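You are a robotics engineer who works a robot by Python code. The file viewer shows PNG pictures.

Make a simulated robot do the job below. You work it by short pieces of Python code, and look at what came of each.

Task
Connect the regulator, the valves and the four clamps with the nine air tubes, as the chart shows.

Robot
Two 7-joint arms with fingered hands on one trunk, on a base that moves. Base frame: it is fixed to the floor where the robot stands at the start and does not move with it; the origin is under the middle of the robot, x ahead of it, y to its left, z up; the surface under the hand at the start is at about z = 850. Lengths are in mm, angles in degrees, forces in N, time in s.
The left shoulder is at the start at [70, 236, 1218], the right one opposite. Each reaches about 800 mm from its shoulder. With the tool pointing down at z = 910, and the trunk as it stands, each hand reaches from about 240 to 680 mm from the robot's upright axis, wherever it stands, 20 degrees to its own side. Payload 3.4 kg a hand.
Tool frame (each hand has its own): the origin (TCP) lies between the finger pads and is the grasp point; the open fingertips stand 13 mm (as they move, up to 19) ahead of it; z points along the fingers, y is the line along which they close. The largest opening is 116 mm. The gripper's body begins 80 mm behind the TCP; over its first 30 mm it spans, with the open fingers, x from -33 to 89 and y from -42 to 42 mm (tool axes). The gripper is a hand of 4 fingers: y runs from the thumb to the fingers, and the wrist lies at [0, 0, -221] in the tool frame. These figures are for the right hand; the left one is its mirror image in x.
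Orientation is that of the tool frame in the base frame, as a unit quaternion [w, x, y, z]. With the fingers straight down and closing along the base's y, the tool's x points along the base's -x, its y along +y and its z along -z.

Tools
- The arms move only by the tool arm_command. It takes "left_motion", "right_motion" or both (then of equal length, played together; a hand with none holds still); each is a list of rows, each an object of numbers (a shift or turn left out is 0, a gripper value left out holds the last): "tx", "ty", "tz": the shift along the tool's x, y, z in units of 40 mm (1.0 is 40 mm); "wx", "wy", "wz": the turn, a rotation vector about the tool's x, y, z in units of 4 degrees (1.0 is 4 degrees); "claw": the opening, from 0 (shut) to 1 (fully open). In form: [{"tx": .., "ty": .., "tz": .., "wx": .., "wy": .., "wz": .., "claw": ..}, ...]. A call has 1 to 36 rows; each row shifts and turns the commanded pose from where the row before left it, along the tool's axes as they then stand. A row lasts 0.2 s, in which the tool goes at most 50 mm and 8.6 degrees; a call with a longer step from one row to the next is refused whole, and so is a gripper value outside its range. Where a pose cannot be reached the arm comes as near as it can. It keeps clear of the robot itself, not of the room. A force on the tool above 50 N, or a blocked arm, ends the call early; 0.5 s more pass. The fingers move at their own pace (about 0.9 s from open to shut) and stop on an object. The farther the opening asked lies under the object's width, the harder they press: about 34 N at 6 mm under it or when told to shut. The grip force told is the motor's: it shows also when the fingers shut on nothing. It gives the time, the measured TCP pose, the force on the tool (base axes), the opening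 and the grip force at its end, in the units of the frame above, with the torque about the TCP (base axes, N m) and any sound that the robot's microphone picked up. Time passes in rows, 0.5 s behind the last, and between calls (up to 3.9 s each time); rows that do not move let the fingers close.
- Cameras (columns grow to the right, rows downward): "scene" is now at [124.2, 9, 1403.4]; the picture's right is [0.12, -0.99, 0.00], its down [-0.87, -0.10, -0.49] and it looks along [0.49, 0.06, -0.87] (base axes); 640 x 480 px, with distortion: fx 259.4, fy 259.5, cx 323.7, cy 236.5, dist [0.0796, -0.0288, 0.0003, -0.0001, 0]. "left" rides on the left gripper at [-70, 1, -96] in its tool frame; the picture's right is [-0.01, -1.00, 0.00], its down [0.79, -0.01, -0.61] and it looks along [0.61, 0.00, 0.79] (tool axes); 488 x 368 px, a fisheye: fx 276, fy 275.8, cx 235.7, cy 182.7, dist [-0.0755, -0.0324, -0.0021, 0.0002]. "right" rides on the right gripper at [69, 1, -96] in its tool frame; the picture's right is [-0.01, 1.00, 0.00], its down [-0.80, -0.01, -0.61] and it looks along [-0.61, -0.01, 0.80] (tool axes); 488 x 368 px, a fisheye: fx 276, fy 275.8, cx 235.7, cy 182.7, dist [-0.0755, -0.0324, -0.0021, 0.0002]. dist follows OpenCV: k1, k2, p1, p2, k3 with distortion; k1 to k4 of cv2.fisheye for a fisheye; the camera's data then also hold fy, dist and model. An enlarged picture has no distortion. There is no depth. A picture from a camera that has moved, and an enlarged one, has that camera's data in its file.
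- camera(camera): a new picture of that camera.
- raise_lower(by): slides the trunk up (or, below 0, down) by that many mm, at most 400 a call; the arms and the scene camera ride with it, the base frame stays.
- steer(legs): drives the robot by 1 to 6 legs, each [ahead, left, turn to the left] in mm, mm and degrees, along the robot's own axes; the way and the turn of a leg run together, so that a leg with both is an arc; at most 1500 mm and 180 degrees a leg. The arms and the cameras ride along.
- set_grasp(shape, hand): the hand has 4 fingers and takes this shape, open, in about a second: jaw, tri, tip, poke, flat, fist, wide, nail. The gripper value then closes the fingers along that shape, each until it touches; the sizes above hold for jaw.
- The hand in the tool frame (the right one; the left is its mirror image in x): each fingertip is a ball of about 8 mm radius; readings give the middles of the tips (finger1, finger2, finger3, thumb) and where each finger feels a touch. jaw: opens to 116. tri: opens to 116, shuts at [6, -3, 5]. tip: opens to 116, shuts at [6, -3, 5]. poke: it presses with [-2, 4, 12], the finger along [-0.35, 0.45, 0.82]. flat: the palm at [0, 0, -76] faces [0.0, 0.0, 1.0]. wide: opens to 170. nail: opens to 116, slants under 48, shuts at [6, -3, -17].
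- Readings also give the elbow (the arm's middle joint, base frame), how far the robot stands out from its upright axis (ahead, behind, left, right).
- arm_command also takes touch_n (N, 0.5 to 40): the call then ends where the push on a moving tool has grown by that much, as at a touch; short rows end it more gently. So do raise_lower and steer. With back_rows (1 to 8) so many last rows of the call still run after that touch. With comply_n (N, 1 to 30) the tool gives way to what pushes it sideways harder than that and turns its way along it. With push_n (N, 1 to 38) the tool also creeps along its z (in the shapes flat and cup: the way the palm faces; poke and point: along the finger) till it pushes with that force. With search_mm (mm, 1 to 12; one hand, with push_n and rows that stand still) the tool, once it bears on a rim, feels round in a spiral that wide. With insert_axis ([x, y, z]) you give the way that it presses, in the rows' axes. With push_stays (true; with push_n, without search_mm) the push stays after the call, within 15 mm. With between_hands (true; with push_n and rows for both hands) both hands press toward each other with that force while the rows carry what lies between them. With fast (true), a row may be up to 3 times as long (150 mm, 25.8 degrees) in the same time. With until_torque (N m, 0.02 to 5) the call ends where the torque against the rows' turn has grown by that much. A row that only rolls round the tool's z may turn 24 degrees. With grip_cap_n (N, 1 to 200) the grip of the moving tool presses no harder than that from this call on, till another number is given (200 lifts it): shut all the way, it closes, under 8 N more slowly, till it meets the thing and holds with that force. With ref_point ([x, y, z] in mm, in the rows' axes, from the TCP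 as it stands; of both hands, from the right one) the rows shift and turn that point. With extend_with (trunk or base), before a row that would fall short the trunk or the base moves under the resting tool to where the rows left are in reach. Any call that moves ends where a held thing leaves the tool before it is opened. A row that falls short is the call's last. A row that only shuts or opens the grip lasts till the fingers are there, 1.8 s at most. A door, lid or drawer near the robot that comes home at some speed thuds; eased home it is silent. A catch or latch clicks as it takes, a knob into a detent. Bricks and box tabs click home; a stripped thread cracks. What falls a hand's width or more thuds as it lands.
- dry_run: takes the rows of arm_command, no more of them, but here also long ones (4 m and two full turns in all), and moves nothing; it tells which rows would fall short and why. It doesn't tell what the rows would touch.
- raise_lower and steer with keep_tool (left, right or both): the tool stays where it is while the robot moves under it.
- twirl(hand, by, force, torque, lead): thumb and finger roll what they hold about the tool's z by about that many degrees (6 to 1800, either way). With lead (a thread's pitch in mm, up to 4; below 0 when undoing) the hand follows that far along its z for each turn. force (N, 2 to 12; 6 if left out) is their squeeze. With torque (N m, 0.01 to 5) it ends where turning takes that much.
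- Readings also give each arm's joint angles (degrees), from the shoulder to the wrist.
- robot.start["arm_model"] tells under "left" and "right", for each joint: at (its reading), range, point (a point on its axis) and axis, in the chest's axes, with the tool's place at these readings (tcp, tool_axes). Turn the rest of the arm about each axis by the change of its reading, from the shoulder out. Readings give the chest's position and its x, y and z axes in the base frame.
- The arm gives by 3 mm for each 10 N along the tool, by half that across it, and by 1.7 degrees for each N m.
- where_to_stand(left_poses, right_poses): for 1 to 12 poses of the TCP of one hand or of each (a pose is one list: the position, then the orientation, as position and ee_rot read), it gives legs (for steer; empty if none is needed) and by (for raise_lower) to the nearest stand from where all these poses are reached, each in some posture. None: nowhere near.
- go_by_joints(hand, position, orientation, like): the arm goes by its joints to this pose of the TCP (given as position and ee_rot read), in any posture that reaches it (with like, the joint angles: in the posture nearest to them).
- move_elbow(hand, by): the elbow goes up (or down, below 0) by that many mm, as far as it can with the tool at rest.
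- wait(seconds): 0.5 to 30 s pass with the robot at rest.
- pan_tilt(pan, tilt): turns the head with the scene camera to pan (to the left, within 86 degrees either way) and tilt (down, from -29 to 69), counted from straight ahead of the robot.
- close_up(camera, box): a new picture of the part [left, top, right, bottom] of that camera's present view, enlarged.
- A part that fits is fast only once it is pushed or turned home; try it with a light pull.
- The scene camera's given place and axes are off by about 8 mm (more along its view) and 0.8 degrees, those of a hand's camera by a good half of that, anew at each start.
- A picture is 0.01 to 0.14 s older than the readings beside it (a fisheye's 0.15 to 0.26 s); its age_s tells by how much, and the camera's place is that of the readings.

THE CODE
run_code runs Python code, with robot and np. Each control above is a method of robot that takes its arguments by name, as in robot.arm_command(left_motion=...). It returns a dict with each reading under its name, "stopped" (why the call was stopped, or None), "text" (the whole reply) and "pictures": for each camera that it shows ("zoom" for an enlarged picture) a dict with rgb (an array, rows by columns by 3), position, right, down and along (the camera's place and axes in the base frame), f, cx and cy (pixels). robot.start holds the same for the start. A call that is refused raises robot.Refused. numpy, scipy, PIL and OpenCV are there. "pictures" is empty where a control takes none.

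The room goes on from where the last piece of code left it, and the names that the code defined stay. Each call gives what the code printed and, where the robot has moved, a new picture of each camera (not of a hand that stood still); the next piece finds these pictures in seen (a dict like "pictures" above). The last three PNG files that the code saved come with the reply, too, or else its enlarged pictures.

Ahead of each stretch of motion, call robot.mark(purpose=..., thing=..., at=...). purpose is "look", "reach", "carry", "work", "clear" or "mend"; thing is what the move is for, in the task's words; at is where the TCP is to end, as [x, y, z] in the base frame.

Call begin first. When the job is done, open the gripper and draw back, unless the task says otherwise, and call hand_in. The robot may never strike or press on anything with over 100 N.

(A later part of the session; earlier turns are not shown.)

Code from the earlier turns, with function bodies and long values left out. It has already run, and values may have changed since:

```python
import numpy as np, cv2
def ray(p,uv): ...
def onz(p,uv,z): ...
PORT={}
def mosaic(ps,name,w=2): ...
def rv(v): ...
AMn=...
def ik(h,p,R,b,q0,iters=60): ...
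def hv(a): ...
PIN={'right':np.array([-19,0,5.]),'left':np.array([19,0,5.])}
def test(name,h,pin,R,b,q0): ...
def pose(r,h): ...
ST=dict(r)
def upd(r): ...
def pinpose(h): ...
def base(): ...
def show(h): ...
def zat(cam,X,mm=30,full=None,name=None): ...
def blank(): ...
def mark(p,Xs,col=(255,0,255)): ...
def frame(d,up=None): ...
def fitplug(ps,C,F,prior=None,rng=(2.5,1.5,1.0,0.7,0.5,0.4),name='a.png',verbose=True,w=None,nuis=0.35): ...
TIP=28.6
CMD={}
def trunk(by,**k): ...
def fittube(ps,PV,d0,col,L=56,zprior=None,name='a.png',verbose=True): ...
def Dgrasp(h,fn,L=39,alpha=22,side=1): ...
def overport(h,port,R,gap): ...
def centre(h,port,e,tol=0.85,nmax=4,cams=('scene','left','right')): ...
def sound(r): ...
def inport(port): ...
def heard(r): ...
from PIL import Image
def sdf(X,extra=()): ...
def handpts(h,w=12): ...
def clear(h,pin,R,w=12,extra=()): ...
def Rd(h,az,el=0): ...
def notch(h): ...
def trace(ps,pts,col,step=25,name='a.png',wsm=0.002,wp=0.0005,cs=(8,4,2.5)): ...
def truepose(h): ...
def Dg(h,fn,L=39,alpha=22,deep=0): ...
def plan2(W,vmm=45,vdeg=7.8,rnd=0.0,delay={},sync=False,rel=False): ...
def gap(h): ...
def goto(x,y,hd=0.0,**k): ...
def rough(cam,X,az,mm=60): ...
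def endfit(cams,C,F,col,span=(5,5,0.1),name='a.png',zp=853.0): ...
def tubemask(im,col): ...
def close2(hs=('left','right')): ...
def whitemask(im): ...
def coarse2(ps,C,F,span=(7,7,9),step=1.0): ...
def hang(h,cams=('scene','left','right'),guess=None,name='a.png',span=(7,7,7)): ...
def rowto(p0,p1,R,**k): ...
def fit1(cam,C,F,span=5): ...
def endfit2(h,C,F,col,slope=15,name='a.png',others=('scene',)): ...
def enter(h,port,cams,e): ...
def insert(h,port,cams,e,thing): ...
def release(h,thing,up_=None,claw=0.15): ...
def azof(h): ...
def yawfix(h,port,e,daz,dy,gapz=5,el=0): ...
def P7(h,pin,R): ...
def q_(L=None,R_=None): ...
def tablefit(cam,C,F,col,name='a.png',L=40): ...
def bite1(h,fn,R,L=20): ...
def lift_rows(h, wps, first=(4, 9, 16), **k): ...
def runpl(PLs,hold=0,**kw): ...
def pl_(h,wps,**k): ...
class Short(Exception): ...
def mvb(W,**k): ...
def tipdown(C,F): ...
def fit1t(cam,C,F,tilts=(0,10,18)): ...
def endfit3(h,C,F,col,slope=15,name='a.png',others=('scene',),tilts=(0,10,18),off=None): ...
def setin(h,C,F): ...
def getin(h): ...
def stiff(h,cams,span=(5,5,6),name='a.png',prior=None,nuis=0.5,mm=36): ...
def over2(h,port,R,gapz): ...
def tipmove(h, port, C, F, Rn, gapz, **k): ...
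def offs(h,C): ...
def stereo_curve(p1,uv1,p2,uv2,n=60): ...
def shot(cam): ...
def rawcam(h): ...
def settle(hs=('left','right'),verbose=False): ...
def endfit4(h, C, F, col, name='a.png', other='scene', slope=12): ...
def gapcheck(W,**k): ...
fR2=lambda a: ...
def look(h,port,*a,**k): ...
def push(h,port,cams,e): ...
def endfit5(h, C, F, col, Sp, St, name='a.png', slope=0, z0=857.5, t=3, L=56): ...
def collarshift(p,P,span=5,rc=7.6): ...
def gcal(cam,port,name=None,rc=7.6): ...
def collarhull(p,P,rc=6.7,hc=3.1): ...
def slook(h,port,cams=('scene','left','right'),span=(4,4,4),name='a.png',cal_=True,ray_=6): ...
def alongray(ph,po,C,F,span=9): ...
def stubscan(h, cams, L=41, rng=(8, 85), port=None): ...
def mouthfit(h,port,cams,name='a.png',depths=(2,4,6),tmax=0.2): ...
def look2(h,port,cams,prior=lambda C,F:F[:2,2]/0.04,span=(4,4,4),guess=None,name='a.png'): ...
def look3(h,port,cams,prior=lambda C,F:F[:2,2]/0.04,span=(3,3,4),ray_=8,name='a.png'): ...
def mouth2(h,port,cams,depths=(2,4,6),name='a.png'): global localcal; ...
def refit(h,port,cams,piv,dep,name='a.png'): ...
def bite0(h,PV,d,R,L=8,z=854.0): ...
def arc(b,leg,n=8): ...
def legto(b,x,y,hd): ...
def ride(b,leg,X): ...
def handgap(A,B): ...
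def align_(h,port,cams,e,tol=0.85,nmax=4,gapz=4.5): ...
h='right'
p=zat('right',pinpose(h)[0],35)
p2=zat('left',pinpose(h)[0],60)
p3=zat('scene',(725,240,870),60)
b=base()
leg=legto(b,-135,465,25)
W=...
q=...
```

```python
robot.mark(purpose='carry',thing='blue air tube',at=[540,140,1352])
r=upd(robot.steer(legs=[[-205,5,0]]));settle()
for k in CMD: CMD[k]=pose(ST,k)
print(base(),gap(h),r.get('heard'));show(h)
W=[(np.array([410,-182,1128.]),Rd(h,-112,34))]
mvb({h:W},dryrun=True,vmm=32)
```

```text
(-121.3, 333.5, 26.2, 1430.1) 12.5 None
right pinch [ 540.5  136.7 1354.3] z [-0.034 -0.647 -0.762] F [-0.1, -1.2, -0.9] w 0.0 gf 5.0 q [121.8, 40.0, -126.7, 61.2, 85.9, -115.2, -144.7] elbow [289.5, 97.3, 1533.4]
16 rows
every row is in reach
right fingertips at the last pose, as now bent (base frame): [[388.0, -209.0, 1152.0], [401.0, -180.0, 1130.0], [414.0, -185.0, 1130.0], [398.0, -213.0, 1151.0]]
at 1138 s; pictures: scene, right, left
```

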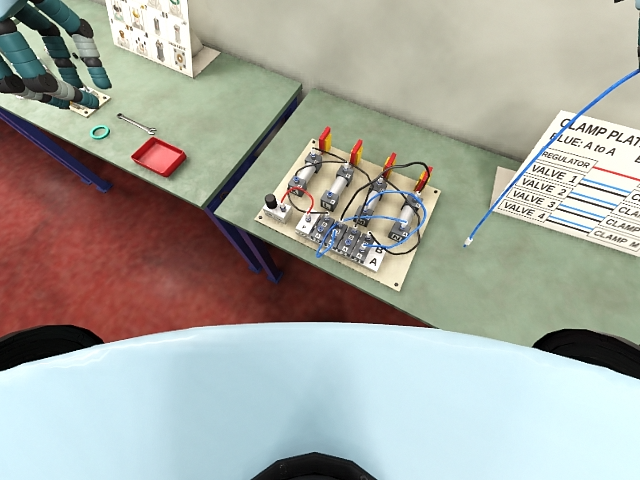

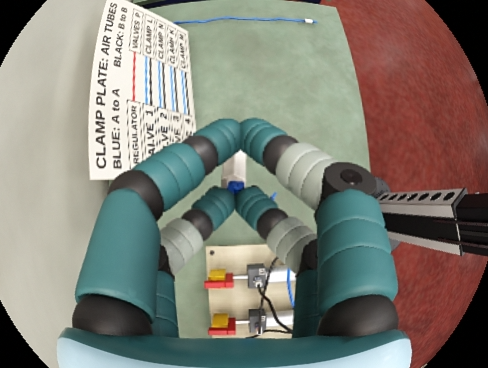

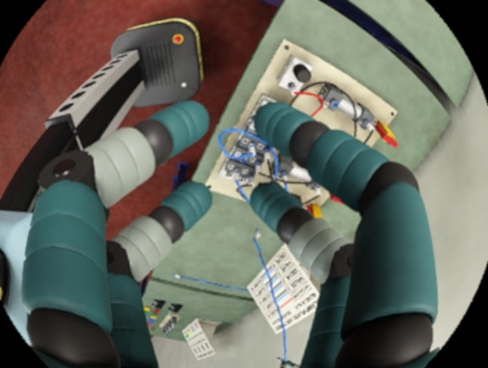

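```python
robot.mark(purpose='carry',thing='blue air tube',at=[410,-182,1128])
W=[(np.array([505,60,1280.]),Rd(h,-100,40)),(np.array([410,-182,1128.]),Rd(h,-112,36))]
r=mvb({h:W},vmm=34,rnd=2)
p=zat('right',pinpose(h)[0],35,name='a.png')
```

```text
right pinch [ 407.9 -182.9 1126.5] z [-0.222 -0.545 -0.809] F [0.4, 0.5, -1.3] w 0.0 gf 5.1 q [114.0, 97.3, -130.4, 80.8, 59.9, -93.9, -143.9] elbow [158.0, -98.5, 1412.0]
  err [-2.  -1.  -1.4] gap 12.5
at 1142 s; pictures: scene, right, a.png
```

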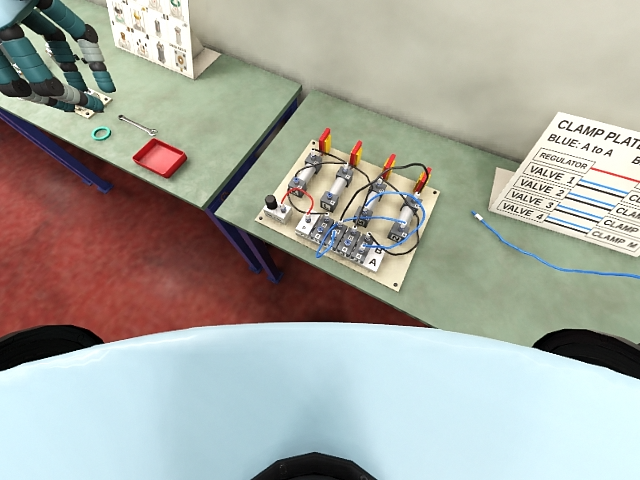

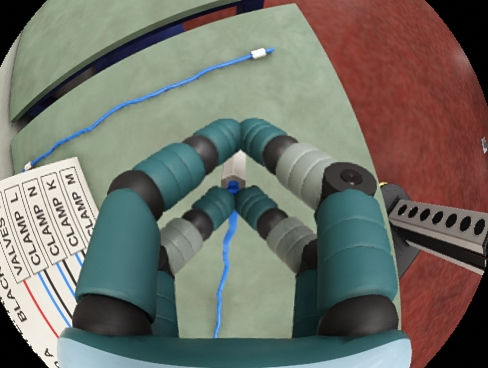

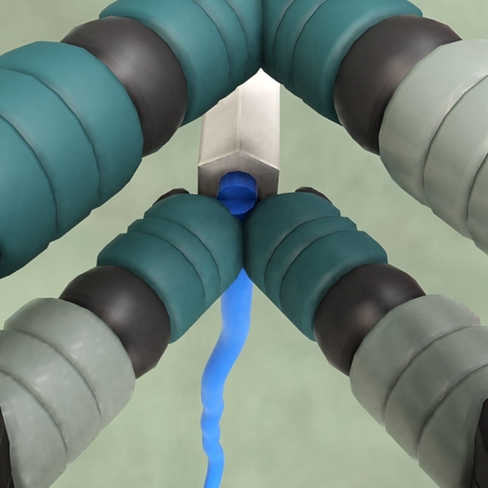

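```python
ps=shot('scene');X=onz(ps,(478,216),856);print(X,onz(ps,(500,238),856),onz(ps,(520,252),856))
p=zat('scene',X+[-20,-50,10],110,name='a.png');show('left')
```

```text
[576.76898213 108.84048351 856.        ] [528.1132249   31.22987148 856.        ] [507.01085989 -30.30879127 856.        ]
left pinch [ 119.7  743.9 1381.8] z [ 0.036 -0.079 -0.996] F [-0.7, 0.4, 0.3] w 16.6 gf 0.1 q [136.2, 67.5, -111.3, 109.7, -62.7, 101.5, 39.1] elbow [-186.0, 835.7, 1525.1]
at 1144 s; pictures: a.png
```

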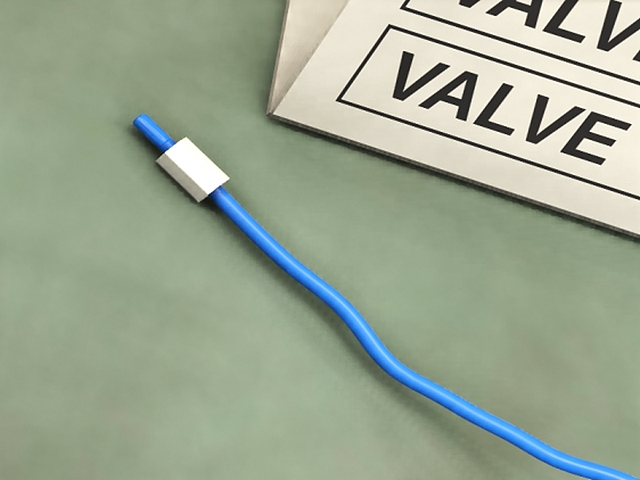

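```python
ARCH=np.array([[305,488,960],[335,480,1030],[365,455,1090],[430,380,1130],[480,340,1080],[515,322,980]])
def armclear(h,P,pts):
    d=[]
    for a,b_ in((P[0],P[3]),(P[3],P[5])):
        t=np.linspace(0,1,30)[:,None];S=a+(b_-a)*t;d.append(np.linalg.norm(S[:,None]-pts[None],axis=2).min())
    return np.round(d)
for bb in[(-10,110,0,1215),(-10,60,0,1215),(0,60,-10,1215)]:
    q=ST['left_joint angles']
    for nm,X,R_ in(('pre',[530,45,935+0],Rd('left',58,25)),('bite',[535,45,862],Rd('left',58,38))):
        q,e,P=ik('left',np.array(X)-R_@PIN['left'],R_,bb,q);print(bb,nm,round(e,3),q.round(),P[3].round(),P[5].round(),armclear('left',P,ARCH))
    q=test('right',h,[385,-232,1135],Rd(h,-115,36),bb,ST['right_joint angles'])
```

```text
(-10, 110, 0, 1215) pre 0.01 [  81.  -21.  -90.   37. -120.   96.   26.] [ 300.  221. 1179.] [ 482.  -22. 1152.] [212. 212.]
(-10, 110, 0, 1215) bite 0.173 [  65.  -21.  -84.   38. -148.   98.   30.] [ 290.  221. 1139.] [ 451.  -25. 1057.] [212. 212.]
right          e=0.000 [ 145   46 -137  106  109 -113 -115] elbow [ 192. -309. 1370.] wrist [ 432. -125. 1333.]
(-10, 60, 0, 1215) pre 0.0 [ 100.  -13. -122.   56.  -83.   82.   34.] [ 317.  212. 1248.] [ 483.  -24. 1152.] [234. 234.]
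(-10, 60, 0, 1215) bite 0.002 [  76.  -21. -107.   37. -121.   92.   33.] [ 293.  172. 1147.] [ 463.  -64. 1055.] [250. 250.]
right          e=0.000 [ 140   39 -131  105  115 -113 -108] elbow [ 214. -334. 1377.] wrist [ 432. -125. 1333.]
(0, 60, -10, 1215) pre 0.0 [ 105.    5. -123.   77.  -85.   81.   46.] [ 372.  233. 1274.] [ 483.  -24. 1152.] [214. 214.]
(0, 60, -10, 1215) bite 0.0 [  95.   -9. -132.   64.  -91.   83.   51.] [ 360.  172. 1219.] [ 463.  -63. 1055.] [236. 236.]
right          e=0.000 [ 132   27 -121   97  113 -113 -111] elbow [ 203. -322. 1373.] wrist [ 432. -124. 1333.]
at 1144 s; pictures: none, as the robot has not moved
```

```python
robot.mark(purpose='reach',thing='blue air tube',at=[535,50,870])
b=base();leg=legto(b,0,55,-8);print(leg)
r=upd(robot.steer(legs=[leg],keep_tool='right'));settle()
for k in CMD: CMD[k]=pose(ST,k)
print(base(),gap('right'),r.get('heard'),r.get('cut short'));show('left');show('right')
```

```text
[76.762040296328, -298.57632761141247, -34.2]
(-4.9, 51.9, -7.9, 1433.2) 12.5 None None
left pinch [ 429.9  260.4 1382.4] z [-0.016 -0.085 -0.996] F [0.2, -0.2, 0.3] w 16.6 gf 0.1 q [136.6, 67.4, -110.9, 109.6, -62.3, 102.1, 39.3] elbow [228.0, 502.7, 1518.7]
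right pinch [ 409.1 -180.  1129.4] z [-0.224 -0.546 -0.807] F [0.4, -0.7, -0.9] w 0.0 gf 5.2 q [96.1, 20.2, -116.3, 90.8, 91.1, -101.7, -97.4] elbow [285.8, -295.3, 1446.1]
at 1151 s; pictures: scene, right, left
```

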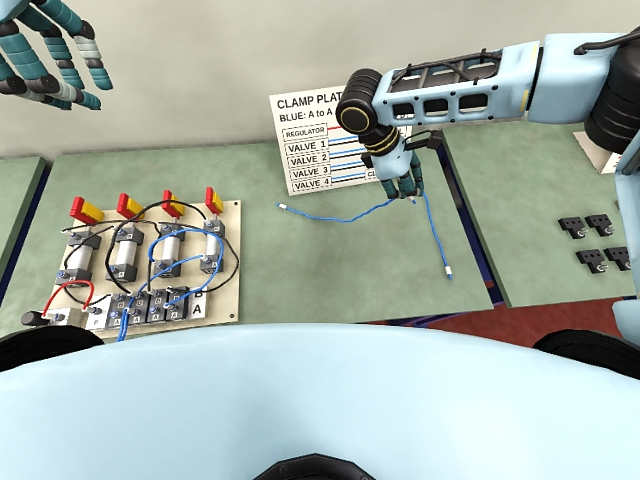

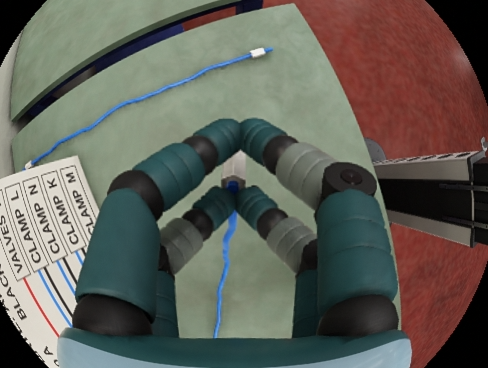

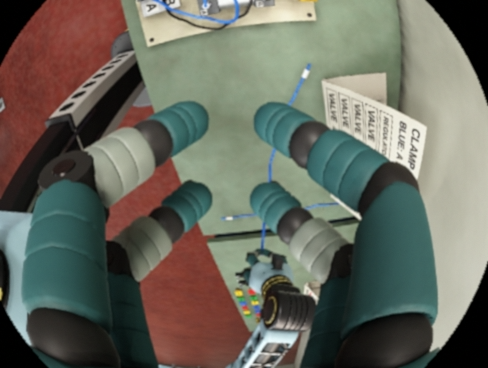

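```python
r=upd(robot.raise_lower(by=-215,keep_tool='right'));settle()
for k in CMD: CMD[k]=pose(ST,k)
print(base(),gap('right'),r.get('heard'),r.get('cut short'));show('left');show('right')
ps=shot('scene')
Cs,Fs=rough('scene',(572,108),58,50);print(Cs,Fs[:,2])
p=zat('scene',Cs+[-20,-50,10],110,name='a.png')
```

```text
(-4.9, 52.0, -7.9, 1219.8) 12.5 None None
left pinch [ 430.3  261.9 1168.2] z [-0.017 -0.086 -0.996] F [0.4, 0.2, -0.2] w 16.6 gf 0.0 q [136.6, 67.3, -111.1, 109.5, -62.4, 101.9, 39.2] elbow [228.7, 501.3, 1306.6]
right pinch [ 409.1 -179.9 1129.6] z [-0.224 -0.546 -0.807] F [-0.2, 0.6, -0.5] w 0.0 gf 5.5 q [125.0, 20.7, -114.7, 90.6, 112.5, -115.3, -107.5] elbow [248.0, -289.3, 1363.3]
[574.67325396 107.64311743 856.        ] [0.50173071 0.86502387 0.        ]
at 1158 s; pictures: scene, left, a.png
```

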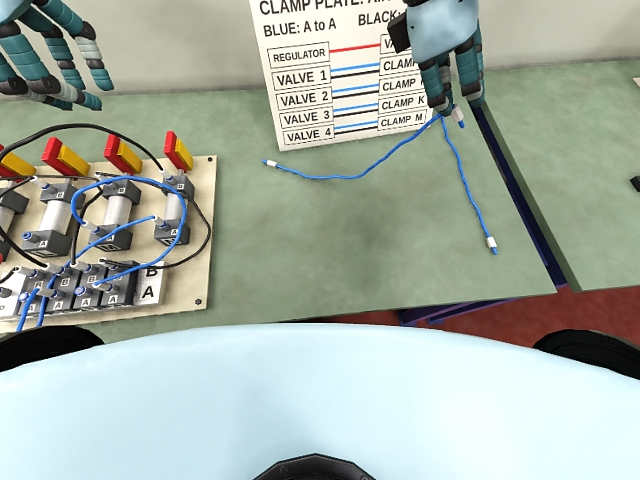

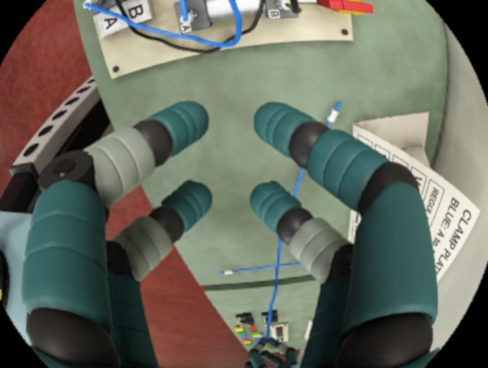

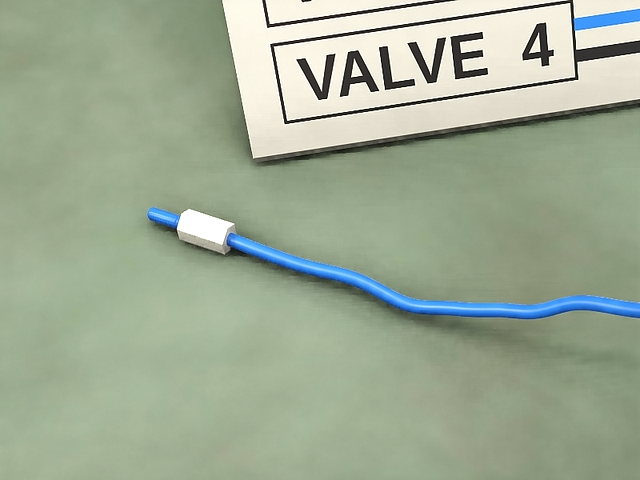

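```python
W={'right':[(np.array([372,-248,1128.]),Rd('right',-116,30))],'left':[(np.array([505,110,1040.]),Rd('left',65,12)),(np.array([530,40,935.]),Rd('left',60,22),0.15)]}
mvb(W,dryrun=True,rnd=2,sync=True);gapcheck(W,rnd=2,sync=True)
```

```text
10 rows
every row is in reach
left fingertips at the last pose, as now bent (base frame): [[533.0, 76.0, 954.0], [516.0, 45.0, 939.0], [543.0, 29.0, 939.0], [561.0, 59.0, 955.0]]
right fingertips at the last pose, as now bent (base frame): [[349.0, -275.0, 1149.0], [365.0, -246.0, 1130.0], [377.0, -252.0, 1130.0], [359.0, -280.0, 1149.0]]
grip-grip [432, 413, 396, 383, 374, 368, 368, 372, 378, 380]
wrist-wrist [356, 324, 293, 267, 245, 231, 226, 229, 238, 242]
at 1160 s; pictures: scene
```

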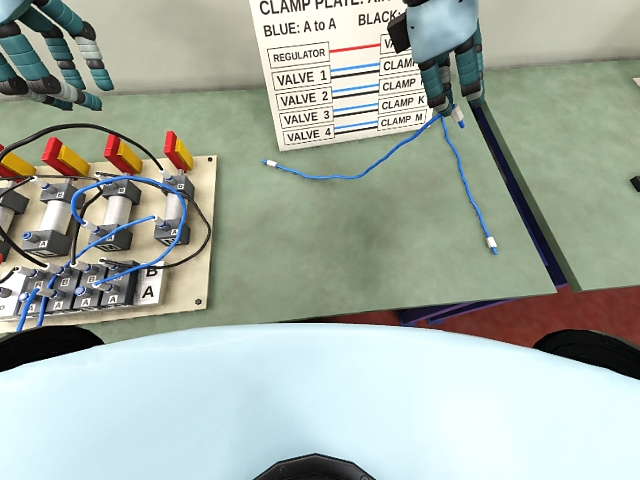

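```python
r=mvb(W,rnd=2,sync=True,vmm=40,hold=1);settle()
Cl,Fl=rough('left',(556,76),60,60);print(Cl,Fl[:,2])
```

```text
right pinch [ 369.2 -251.2 1126.4] z [-0.22  -0.452 -0.864] F [0.3, 0.5, 0.3] w 0.0 gf 5.1 q [136.4, 37.5, -124.4, 105.6, 114.1, -108.3, -109.0] elbow [183.1, -355.7, 1375.7]
  err [-2.8 -3.2 -1.6] gap 12.5
left pinch [530.1  38.9 934.8] z [ 0.191  0.324 -0.927] F [0.6, 0.5, -0.1] w 17.9 gf 0.1 q [103.0, 4.3, -120.2, 73.8, -85.2, 81.4, 44.3] elbow [367.9, 235.9, 1268.8]
  err [-0.  -1.  -0.2] gap 34.0
[543.19210645  50.62862176 856.        ] [0.43966751 0.89816061 0.        ]
at 1165 s; pictures: scene, right, left, 4899_zoom.png
```

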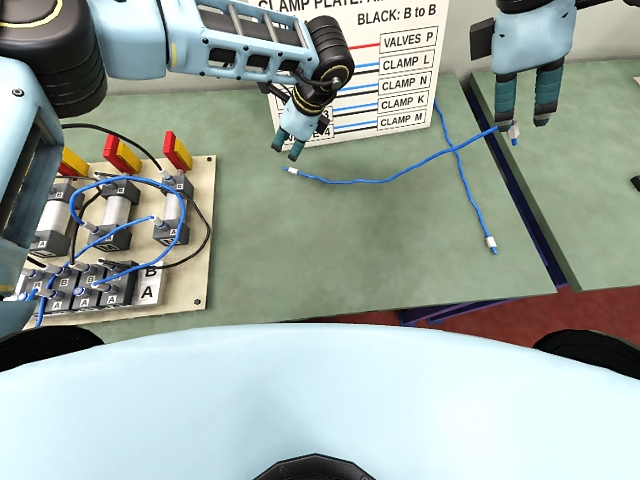

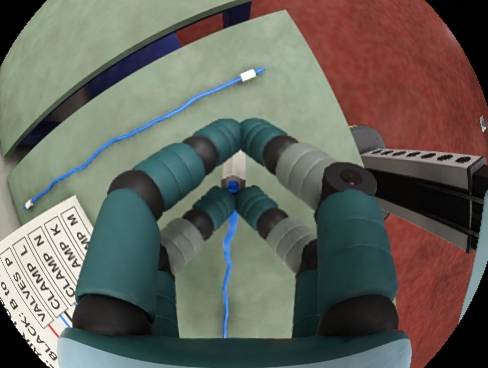

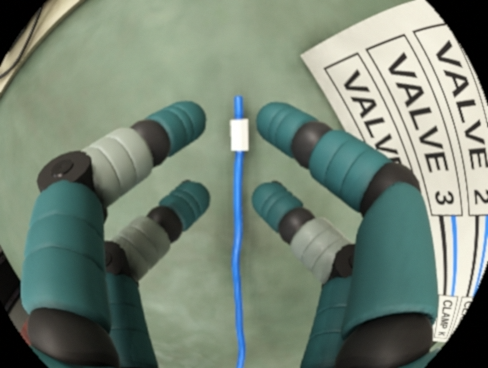

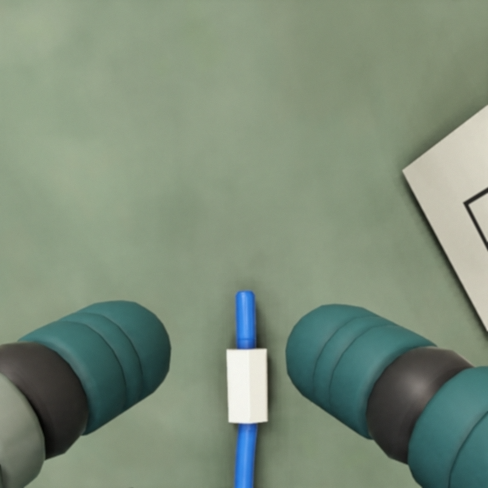

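```python
Cl,Fl,fnl=endfit4('left',Cl,Fl,'blue')
G,R,az,el=Dg('left',fnl,40.5,25,3);print(G,az,el,clear('left',G,R))
```

```text
tilt 0.5 pivot [536.8  37.9 856. ] offset [-0.4 -2.2  0.1]
tube [[536.8, 37.9, 856.0], [526.5, 22.1, 857.7], [517.1, 5.7, 860.0], [510.0, -8.4, 862.5]] cost -5.53
[516.42069727   4.37510373 857.51836314] 58.741897273368906 18.785073517332894 (np.float64(233.6738078325453), np.float64(4.005295873377122))
at 1170 s; pictures: a.png
```

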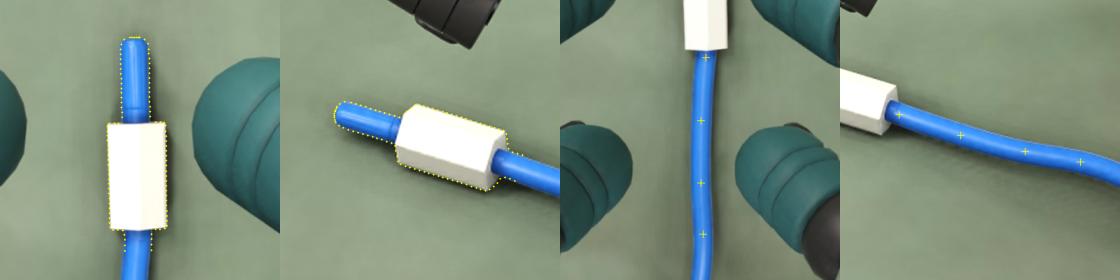

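```python
robot.mark(purpose='reach',thing='blue air tube',at=(G-R@PIN['left']).tolist())
settle();CMD['left']=pose(ST,'left')
r=mvb({'left':[(G-R[:,2]*22,R),(G,R)]},rel=True,vmm=24,rnd=0.6,hold=2)
settle(('left',));print(pinpose('left')[0]-G)
p=zat('left',G,40);Image.fromarray(mark(p,[pinpose('left')[0]])).save('a.png')
```

```text
left pinch [518.3   5.5 857.9] z [ 0.172  0.278 -0.945] F [0.3, -0.6, -0.8] w 17.9 gf 0.1 q [93.1, -3.0, -123.4, 63.9, -86.4, 74.2, 43.8] elbow [365.5, 204.1, 1215.0]
  err [1.7 1.1 0.4] gap 34.0
[ 1.52079084  0.67936332 -0.7106486 ]
at 1172 s; pictures: scene, left, a.png
```

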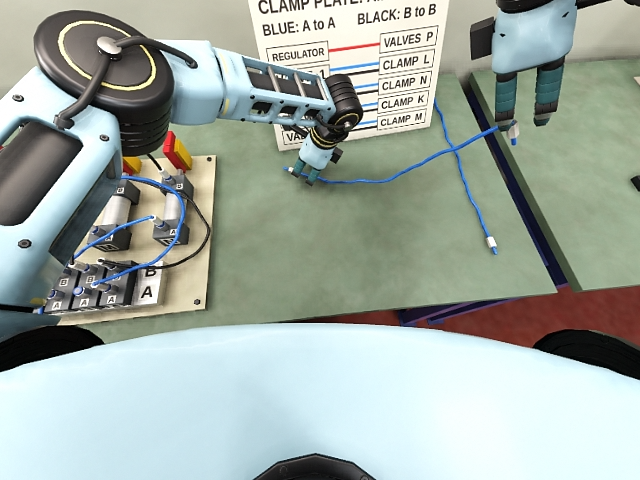

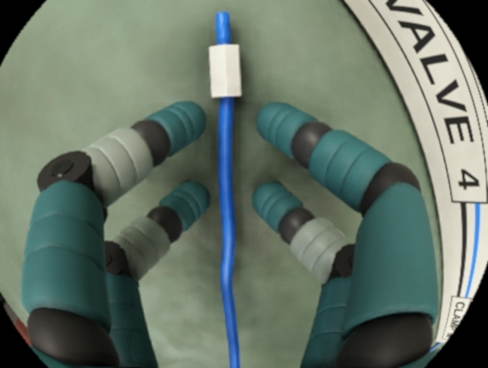

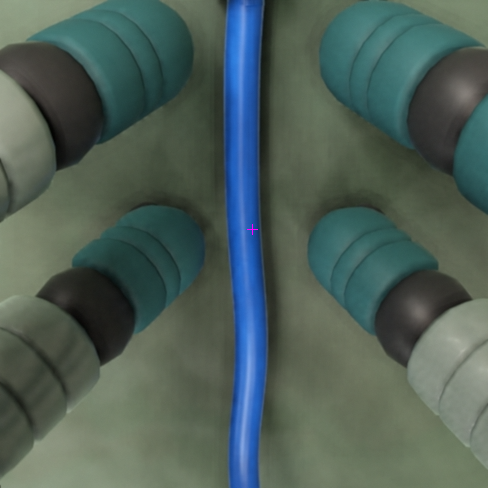

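```python
close2(('left',));print(gap('right'))
p=zat('left',G,40,name='a.png')
```

```text
left gap 20.2 [[-19.6, 6.9, 6.8], [19.3, 10.4, 6.2], [18.0, -9.8, 6.2], [-18.6, -6.5, 5.7]] [-0.7, -0.1, 1.0]
12.5
at 1176 s; pictures: scene, left, a.png
```

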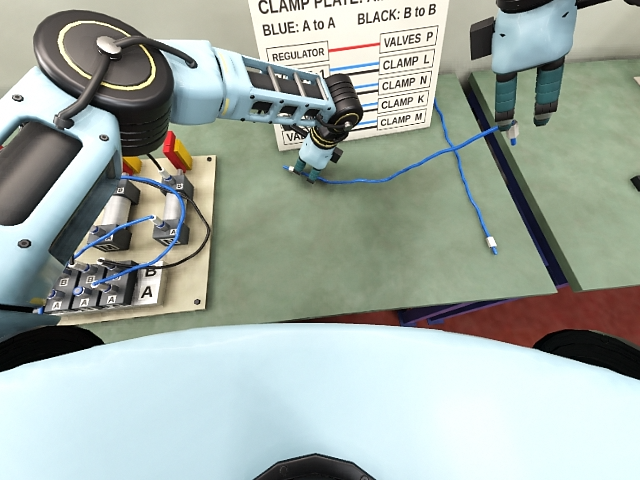

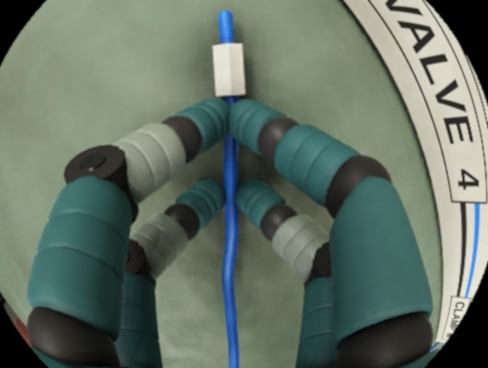

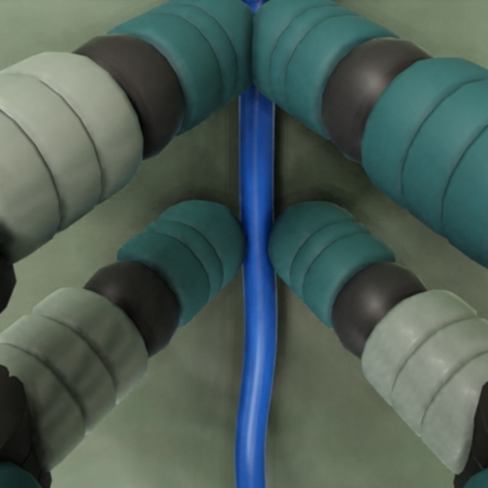

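```python
settle()
for k in CMD: CMD[k]=pose(ST,k)
Lp=np.array([500,45,1128.]);dd=hv(-116);Rp=Lp+dd*304;Rp[2]=857.5
W={'left':[(Lp,Rd('left',64,34))],'right':[(Rp+dd*30+[0,0,50],Rd('right',-116,22))]}
mvb(W,dryrun=True,sync=True,vmm=36);gapcheck(W,sync=True,vmm=36);print(Rp)
print(handgap((Lp,Rd('left',64,34)),(Rp+[0,0,50],Rd('right',-116,22))))
```

```text
10 rows
every row is in reach
left fingertips at the last pose, as now bent (base frame): [[509.0, 74.0, 1154.0], [492.0, 48.0, 1132.0], [509.0, 40.0, 1132.0], [518.0, 69.0, 1155.0]]
right fingertips at the last pose, as now bent (base frame): [[331.0, -282.0, 925.0], [347.0, -251.0, 910.0], [360.0, -257.0, 910.0], [341.0, -287.0, 925.0]]
grip-grip [381, 352, 330, 318, 315, 323, 340, 366, 389, 400]
wrist-wrist [265, 222, 185, 157, 145, 152, 175, 209, 239, 252]
[ 366.73517138 -228.23339007  857.5       ]
75.9
at 1178 s; pictures: scene
```

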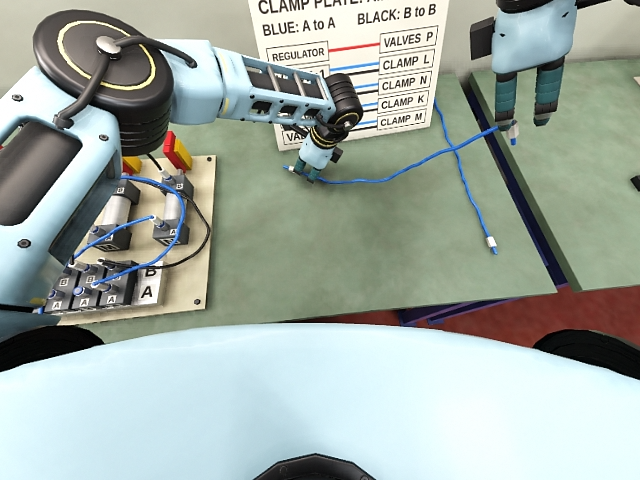

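```python
W={'left':[(np.array([525,65,992.]),Rd('left',62,22)),(Lp,Rd('left',64,34))],'right':[(np.array([352,-268,1015.]),Rd('right',-116,22)),(Rp+dd*28+[0,0,50],Rd('right',-116,20))]}
gapcheck(W,sync=True,vmm=36,rnd=1.5)
robot.mark(purpose='carry',thing='blue air tube',at=Rp.tolist())
r=mvb(W,sync=True,vmm=36,rnd=1.5)
p=zat('scene',pinpose('right')[0]-[0,0,20],70);p2=zat('right',pinpose('right')[0],45);mosaic([cv2.resize(q['rgb'],(488,488)) for q in(p,p2)],'a.png',2)
```

```text
grip-grip [388, 372, 362, 357, 356, 356, 359, 366, 379, 392, 398]
wrist-wrist [274, 248, 230, 218, 211, 208, 208, 215, 230, 246, 254]
left pinch [ 499.7   46.5 1131.8] z [ 0.241  0.503 -0.83 ] F [-0.4, 0.4, -0.4] w 0.1 gf 11.5 q [123.4, 1.3, -112.9, 74.3, -75.5, 105.2, 43.7] elbow [328.4, 224.9, 1362.1]
  err [-0.2  1.5  3.8] gap 19.1
right pinch [ 354.1 -252.8  907.3] z [-0.15  -0.307 -0.94 ] F [0.1, -0.1, 0.5] w 0.0 gf 5.7 q [104.2, 50.2, -122.9, 115.6, 85.7, -86.2, -98.0] elbow [197.2, -411.2, 1255.3]
  err [-0.4  0.6 -0.3] gap 9.8
at 1181 s; pictures: scene, right, left, a.png
```

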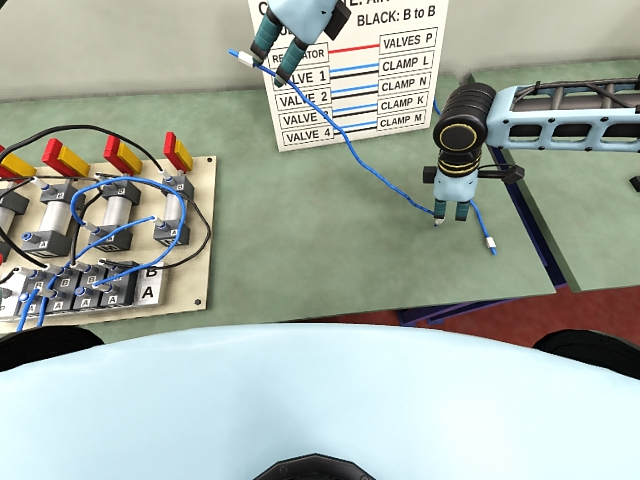

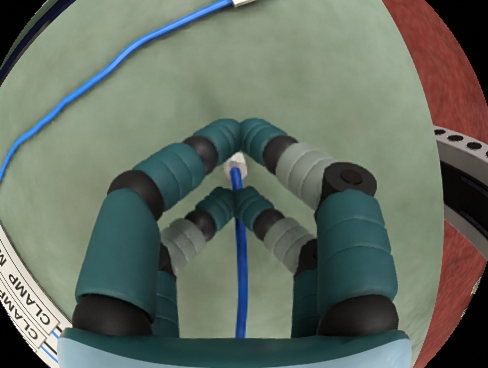

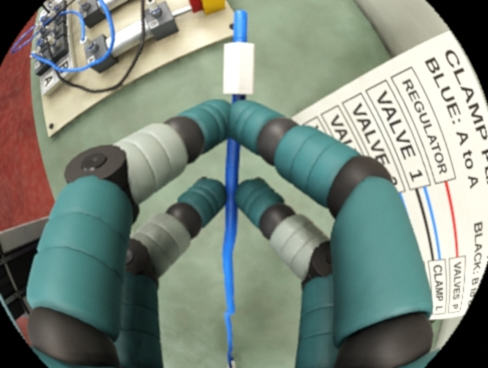

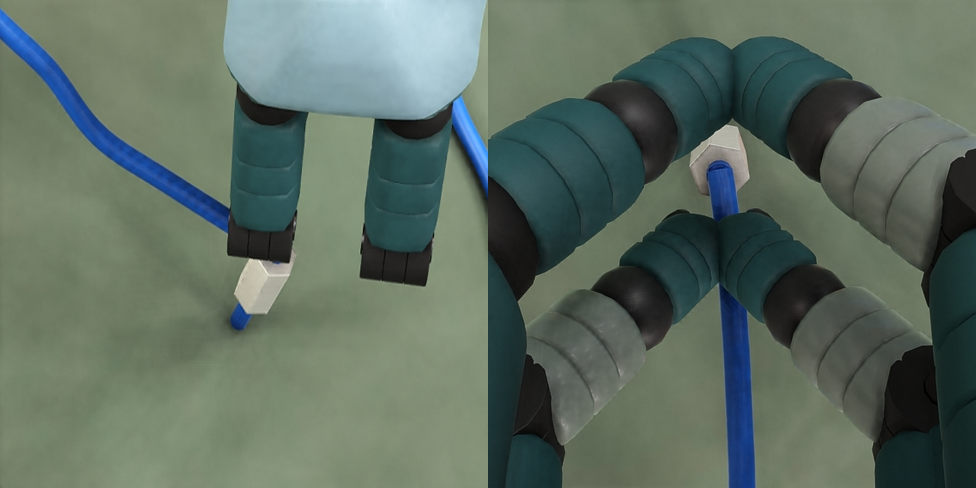

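```python
settle()
for k in CMD: CMD[k]=pose(ST,k)
def triang(pa,ua,pb,ub):
    A=np.zeros((3,3));b=np.zeros(3);rs=[]
    for p,u in((pa,ua),(pb,ub)):
        d=ray(p,u).ravel();d=d/np.linalg.norm(d);M=np.eye(3)-np.outer(d,d);A+=M;b+=M@p['position'];rs.append((M,p['position']))
    X=np.linalg.solve(A,b);return X,np.linalg.norm(rs[0][0]@(X-rs[0][1]))
pin=pinpose('right')[0]
p=zat('scene',pin-[0,0,20],70);p2=zat('right',pin,45);print(p['rgb'].shape,p2['rgb'].shape)
mosaic([cv2.resize(q['rgb'],(488,488)) for q in(p,p2)],'a.png',2)
```

```text
(480, 640, 3) (488, 488, 3)
at 1184 s; pictures: a.png
```

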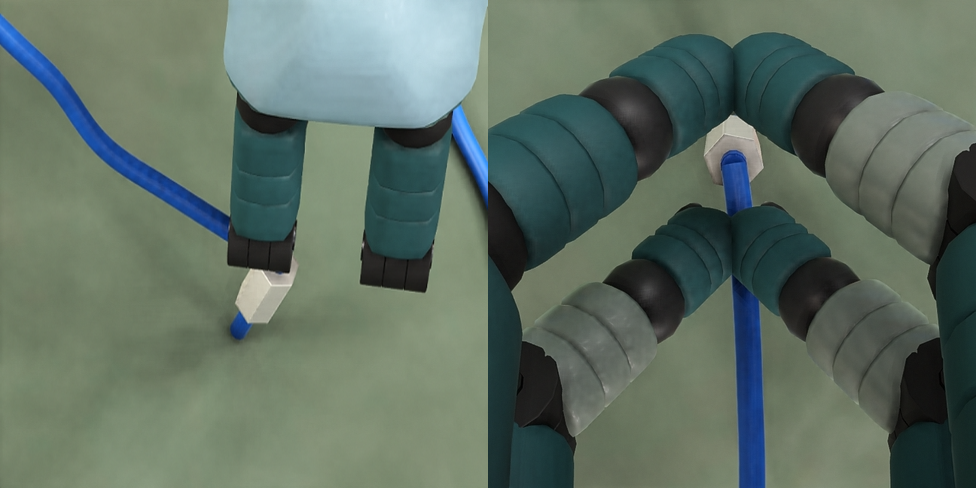

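```python
tip=onz(p,(238*640/488,334*480/488),851);pv=onz(p2,(245,162),891);print(tip,pv,np.linalg.norm(tip-pv))
d=(tip-pv)/np.linalg.norm(tip-pv);C=pv+14*d;F=frame(d)
ph=zat('right',C,34);po=zat('scene',C,34)
C,F=coarse2([ph,po],C,F,(4,4,3));C,F=fitplug([ph,po],C,F,prior=lambda C,F:np.array([((C+F[:,2]*TIP)[2]-850)/0.3]),nuis=1.5,name='a.png',rng=(2.5,1.5,1,0.7,0.5,0.4))
PV=C-14*F[:,2];print(C,F[:,2],PV)
q=zat('scene',PV+hv(64)*25,48);ph=zat('right',PV+hv(64)*25,48)
fnr=fittube([ph,q],PV,hv(64),'blue',name='b.png',L=62)
```

```text
[ 347.18552309 -263.40956356  851.        ] [ 351.49215244 -262.790059    891.        ] 40.23593968384087
plug [ 349.98 -262.8   878.44] d [ 0.028 -0.066 -0.997] az -66.9 pts [38, 71] inl 0.89 nuis [[-1.8, 0.7], [0.0, 2.2]]
[ 349.98248511 -262.80355961  878.43583777] [ 0.02800279 -0.06557952 -0.99745434] [ 349.59044599 -261.88544627  892.40019859]
tube [[349.7, -261.9, 892.3], [357.5, -245.2, 896.8], [365.0, -228.6, 902.0], [373.7, -209.5, 908.9]] cost -2.88
at 1187 s; pictures: a.png, b.png
```

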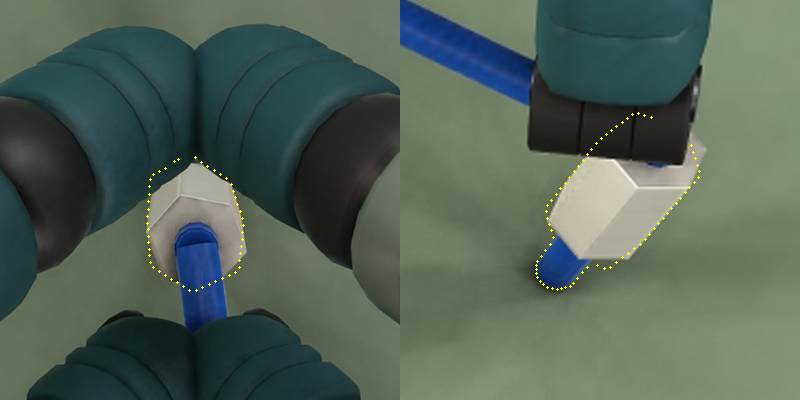

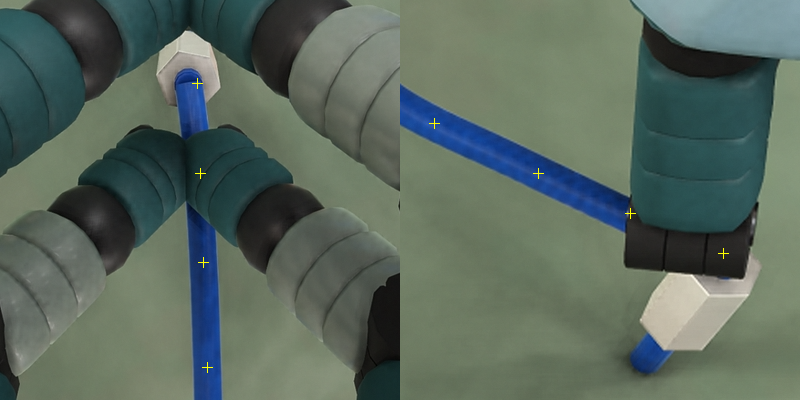

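```python
G,R,az,el=Dg('right',fnr,41,25,2.5);print(G,az,el)
robot.mark(purpose='reach',thing='blue air tube',at=(G-R@PIN['right']).tolist())
settle();CMD['right']=pose(ST,'right');pin,R0=pinpose('right')
upd(robot.arm_command(right_motion=[{'tz':-0.1,'claw':0.15}]));settle(('right',));CMD['right']=pose(ST,'right')
r=mvb({'right':[(G-R[:,2]*12,R),(G,R)]},rel=True,vmm=16,rnd=0.5,hold=2)
settle(('right',));print(pinpose('right')[0]-G)
p=zat('right',G+hv(az)*15,45);p2=zat('scene',G,60);mosaic([cv2.resize(im,(488,488)) for im in(mark(p,[pinpose('right')[0]]),p2['rgb'])],'a.png',2)
```

```text
[ 366.05039691 -226.36191786  900.43685298] -114.65074344132884 9.980094240317708
right pinch [ 366.2 -227.6  900.1] z [-0.071 -0.159 -0.985] F [-0.4, 0.2, -0.4] w 17.1 gf 0.1 q [102.0, 53.6, -120.5, 117.3, 84.6, -78.0, -100.4] elbow [184.9, -417.2, 1244.5]
  err [ 0.2 -1.2 -0.3] gap 34.6
[ 0.87157462  0.05796737 -1.17739364]
at 1191 s; pictures: scene, right, a.png
```

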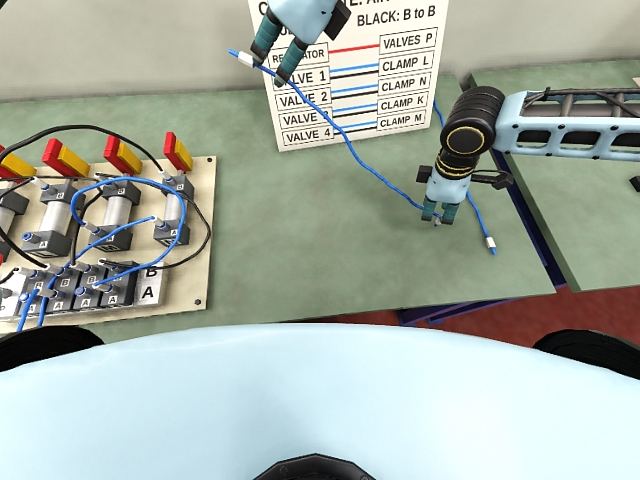

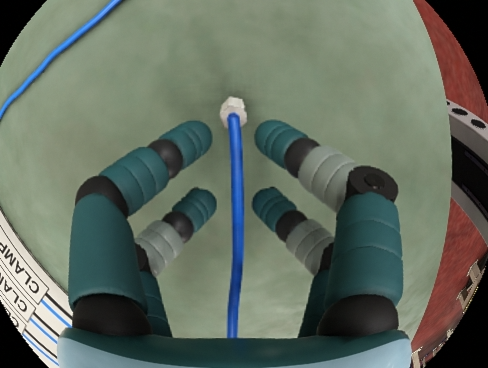

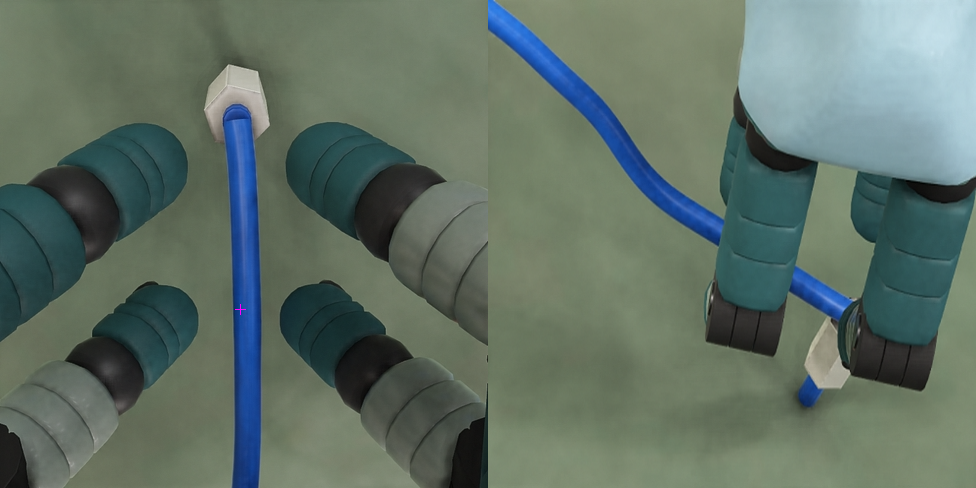

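```python
close2(('right',));print(gap('left'))
p=zat('right',G+hv(az)*15,45,name='a.png')
```

```text
right gap 19.0 [[19.3, 7.2, 6.4], [-18.8, 9.8, 6.6], [-18.7, -9.2, 5.9], [18.9, -4.2, 6.1]] [-0.2, -0.1, 0.6]
19.1
at 1194 s; pictures: scene, right, a.png
```

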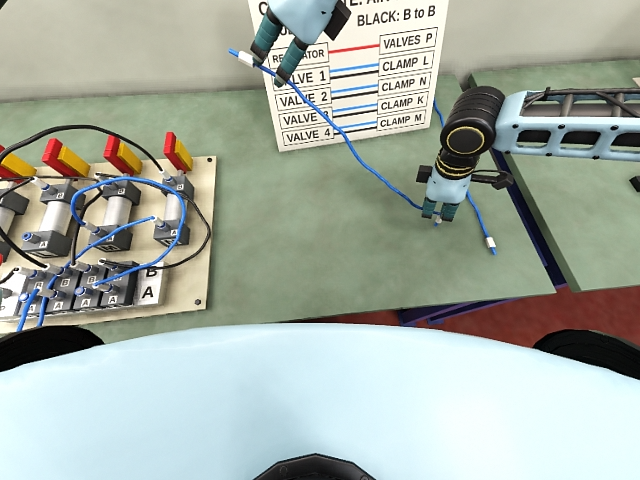

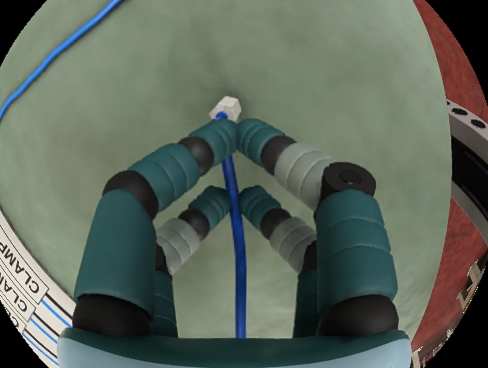

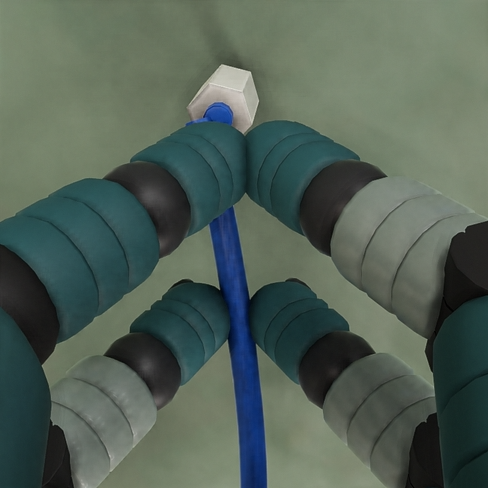

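```python
settle()
for k in CMD: CMD[k]=pose(ST,k)
qr=ST['right_joint angles'];ql=ST['left_joint angles']
print(AMn['right']['rng'],AMn['left']['rng'])
for bb in[(-170,575,0,1215),(-170,575,10,1215),(-150,540,15,1215),(-200,520,15,1215)]:
    print(bb)
    for az in(285,300,312):
        R=Rd('right',az,-10);X=PORT['3A']-hv(az)*40+[0,0,62];q=test(f'R az{az}','right',X,R,bb,qr)
    test('L wait','left',[200,822,1060],Rd('left',100,20),bb,ql)
    test('L stiff','left',PORT['KA']+[0,0,95],Rd('left',100,-72),bb,[90,60,-100,100,-60,30,30])
    test('L flop','left',PORT['KA']+[-38,-10,62],Rd('left',15,-10),bb,ql)
```

```text
[[ -66.  170.]
 [ -23.  147.]
 [-147.  147.]
 [   2.  144.]
 [-164.  164.]
 [-115.  115.]
 [-172.  172.]] [[ -66.  170.]
 [ -23.  147.]
 [-147.  147.]
 [   2.  144.]
 [-164.  164.]
 [-115.  115.]
 [-172.  172.]]
(-170, 575, 0, 1215)
R az285        e=0.000 [ 103   43 -106  108  104  -73 -134] elbow [ 111.  171. 1258.] wrist [ 275.  424. 1212.]
R az300        e=0.000 [ 103   42 -106  106  106  -75 -150] elbow [ 113.  174. 1258.] wrist [ 279.  425. 1212.]
R az312        e=0.001 [ 103   42 -106  106  107  -77 -162] elbow [ 115.  177. 1258.] wrist [ 282.  428. 1212.]
L wait         e=0.000 [ 132   53 -122  124  -74   99   73] elbow [  44. 1014. 1327.] wrist [ 206.  760. 1283.]
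L stiff        e=0.000 [ 69  52 -83  78 -24  52  -2] elbow [  78. 1007. 1149.] wrist [ 354.  900. 1077.]
L flop         e=0.001 [  98   16 -105   59  -68   89  -35] elbow [ 166.  861. 1246.] wrist [ 412.  683. 1215.]
(-170, 575, 10, 1215)
R az285        e=0.000 [ 108   60 -111  119  102  -74 -130] elbow [ 128.  159. 1254.] wrist [ 275.  423. 1212.]
R az300        e=0.000 [ 108   60 -110  117  104  -76 -146] elbow [ 131.  162. 1255.] wrist [ 280.  425. 1212.]
R az312        e=0.000 [ 107   59 -110  116  105  -77 -158] elbow [ 133.  165. 1255.] wrist [ 283.  427. 1212.]
L wait         e=0.000 [ 126   37 -117  114  -73   95   68] elbow [  23.  996. 1343.] wrist [ 207.  760. 1283.]
L stiff        e=0.000 [ 71  32 -84  62 -27  58  -1] elbow [  66.  978. 1139.] wrist [ 354.  899. 1077.]
L flop         e=0.000 [  93   -9 -103   29  -70   94  -48] elbow [ 129.  795. 1226.] wrist [ 412.  683. 1215.]
(-150, 540, 15, 1215)
R az285        e=0.000 [ 109   64 -112  126  100  -73 -121] elbow [ 171.  139. 1253.] wrist [ 275.  423. 1212.]
R az300        e=0.000 [ 109   63 -111  125  102  -75 -137] elbow [ 174.  142. 1253.] wrist [ 280.  425. 1212.]
R az312        e=0.000 [ 109   62 -111  124  103  -76 -149] elbow [ 176.  144. 1254.] wrist [ 283.  427. 1212.]
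L wait         e=0.000 [ 126   38 -117  115  -75   94   63] elbow [   3.  978. 1342.] wrist [ 207.  759. 1283.]
L stiff        e=0.000 [ 72  29 -84  59 -27  63  -3] elbow [  61.  950. 1140.] wrist [ 355.  899. 1077.]
L flop         e=0.000 [  94   -8 -103   35  -70   94  -49] elbow [ 128.  792. 1229.] wrist [ 412.  682. 1215.]
(-200, 520, 15, 1215)
R az285        e=0.000 [ 106   56 -110  113  102  -73 -126] elbow [ 147.  150. 1256.] wrist [ 275.  423. 1212.]
R az300        e=0.001 [ 106   55 -109  112  104  -75 -142] elbow [ 149.  153. 1256.] wrist [ 280.  424. 1212.]
R az312        e=0.000 [ 106   54 -109  111  106  -77 -154] elbow [ 151.  156. 1256.] wrist [ 283.  427. 1212.]
L wait         e=0.002 [ 123   34 -118  102  -76   94   54] elbow [ -28.  946. 1336.] wrist [ 207.  760. 1283.]
L stiff        e=0.012 [ 75   5 -82  11 -26  84 -12] elbow [  64.  828. 1150.] wrist [ 351.  898. 1078.]
L flop         e=0.162 [  91  -21 -104    4  -70   97  -65] elbow [  79.  758. 1226.] wrist [ 375.  687. 1221.]
at 1196 s; pictures: none, as the robot has not moved
```

```python
def tobase(X,bf,bn): return rv([0,0,np.radians(bn[2]-bf[2])])@(np.array(X,float)-[bf[0],bf[1],0])+[bn[0],bn[1],0]
bf=(-170,575,0);bn=base();dh=bn[2]-bf[2]
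Rt=tobase([246,478,1125],bf,bn);Lt=tobase([195,818,1140],bf,bn);print(Rt,Lt)
W={'right':[(pinpose('right')[0]+[4,8,40],Rd('right',-113,10)),(Rt,Rd('right',295+dh,5))],'left':[(pinpose('left')[0]+[0,5,0],Rd('left',65,33)),(Lt,Rd('left',98+dh,20))]}
mvb(W,dryrun=True,sync=True,rnd=1.5,vmm=36);gapcheck(W,sync=True,rnd=1.5,vmm=36)
legs=[legto(bn,-140,200,0)];legs.append(legto((-140,200,0),*bf));print(legs)
print(ride(bn,legs[0],Lt).round()[::2]);print(ride(bn,legs[0],Rt).round()[::2])
```

```text
[ 393.81981574 -101.25634909 1125.        ] [ 390.03497877  242.52654026 1140.        ]
10 rows
every row is in reach
left fingertips at the last pose, as now bent (base frame): [[386.0, 276.0, 1156.0], [382.0, 241.0, 1142.0], [401.0, 241.0, 1142.0], [396.0, 276.0, 1157.0]]
right fingertips at the last pose, as now bent (base frame): [[398.0, -140.0, 1132.0], [385.0, -105.0, 1127.0], [402.0, -99.0, 1127.0], [408.0, -137.0, 1133.0]]
grip-grip [374, 363, 354, 347, 341, 338, 337, 339, 342, 344]
wrist-wrist [259, 251, 246, 244, 245, 249, 257, 267, 277, 282]
[[-145.08909283452374, 138.4515922509447, 7.9], [-30.0, 375.0, 0.0]]
[[ 390.  243. 1140.]
 [ 351.  295. 1140.]
 [ 311.  346. 1140.]
 [ 269.  395. 1140.]
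 [ 225.  443. 1140.]]
[[ 394. -101. 1125.]
 [ 367.  -49. 1125.]
 [ 338.    3. 1125.]
 [ 308.   53. 1125.]
 [ 276.  103. 1125.]]
at 1199 s; pictures: scene
```

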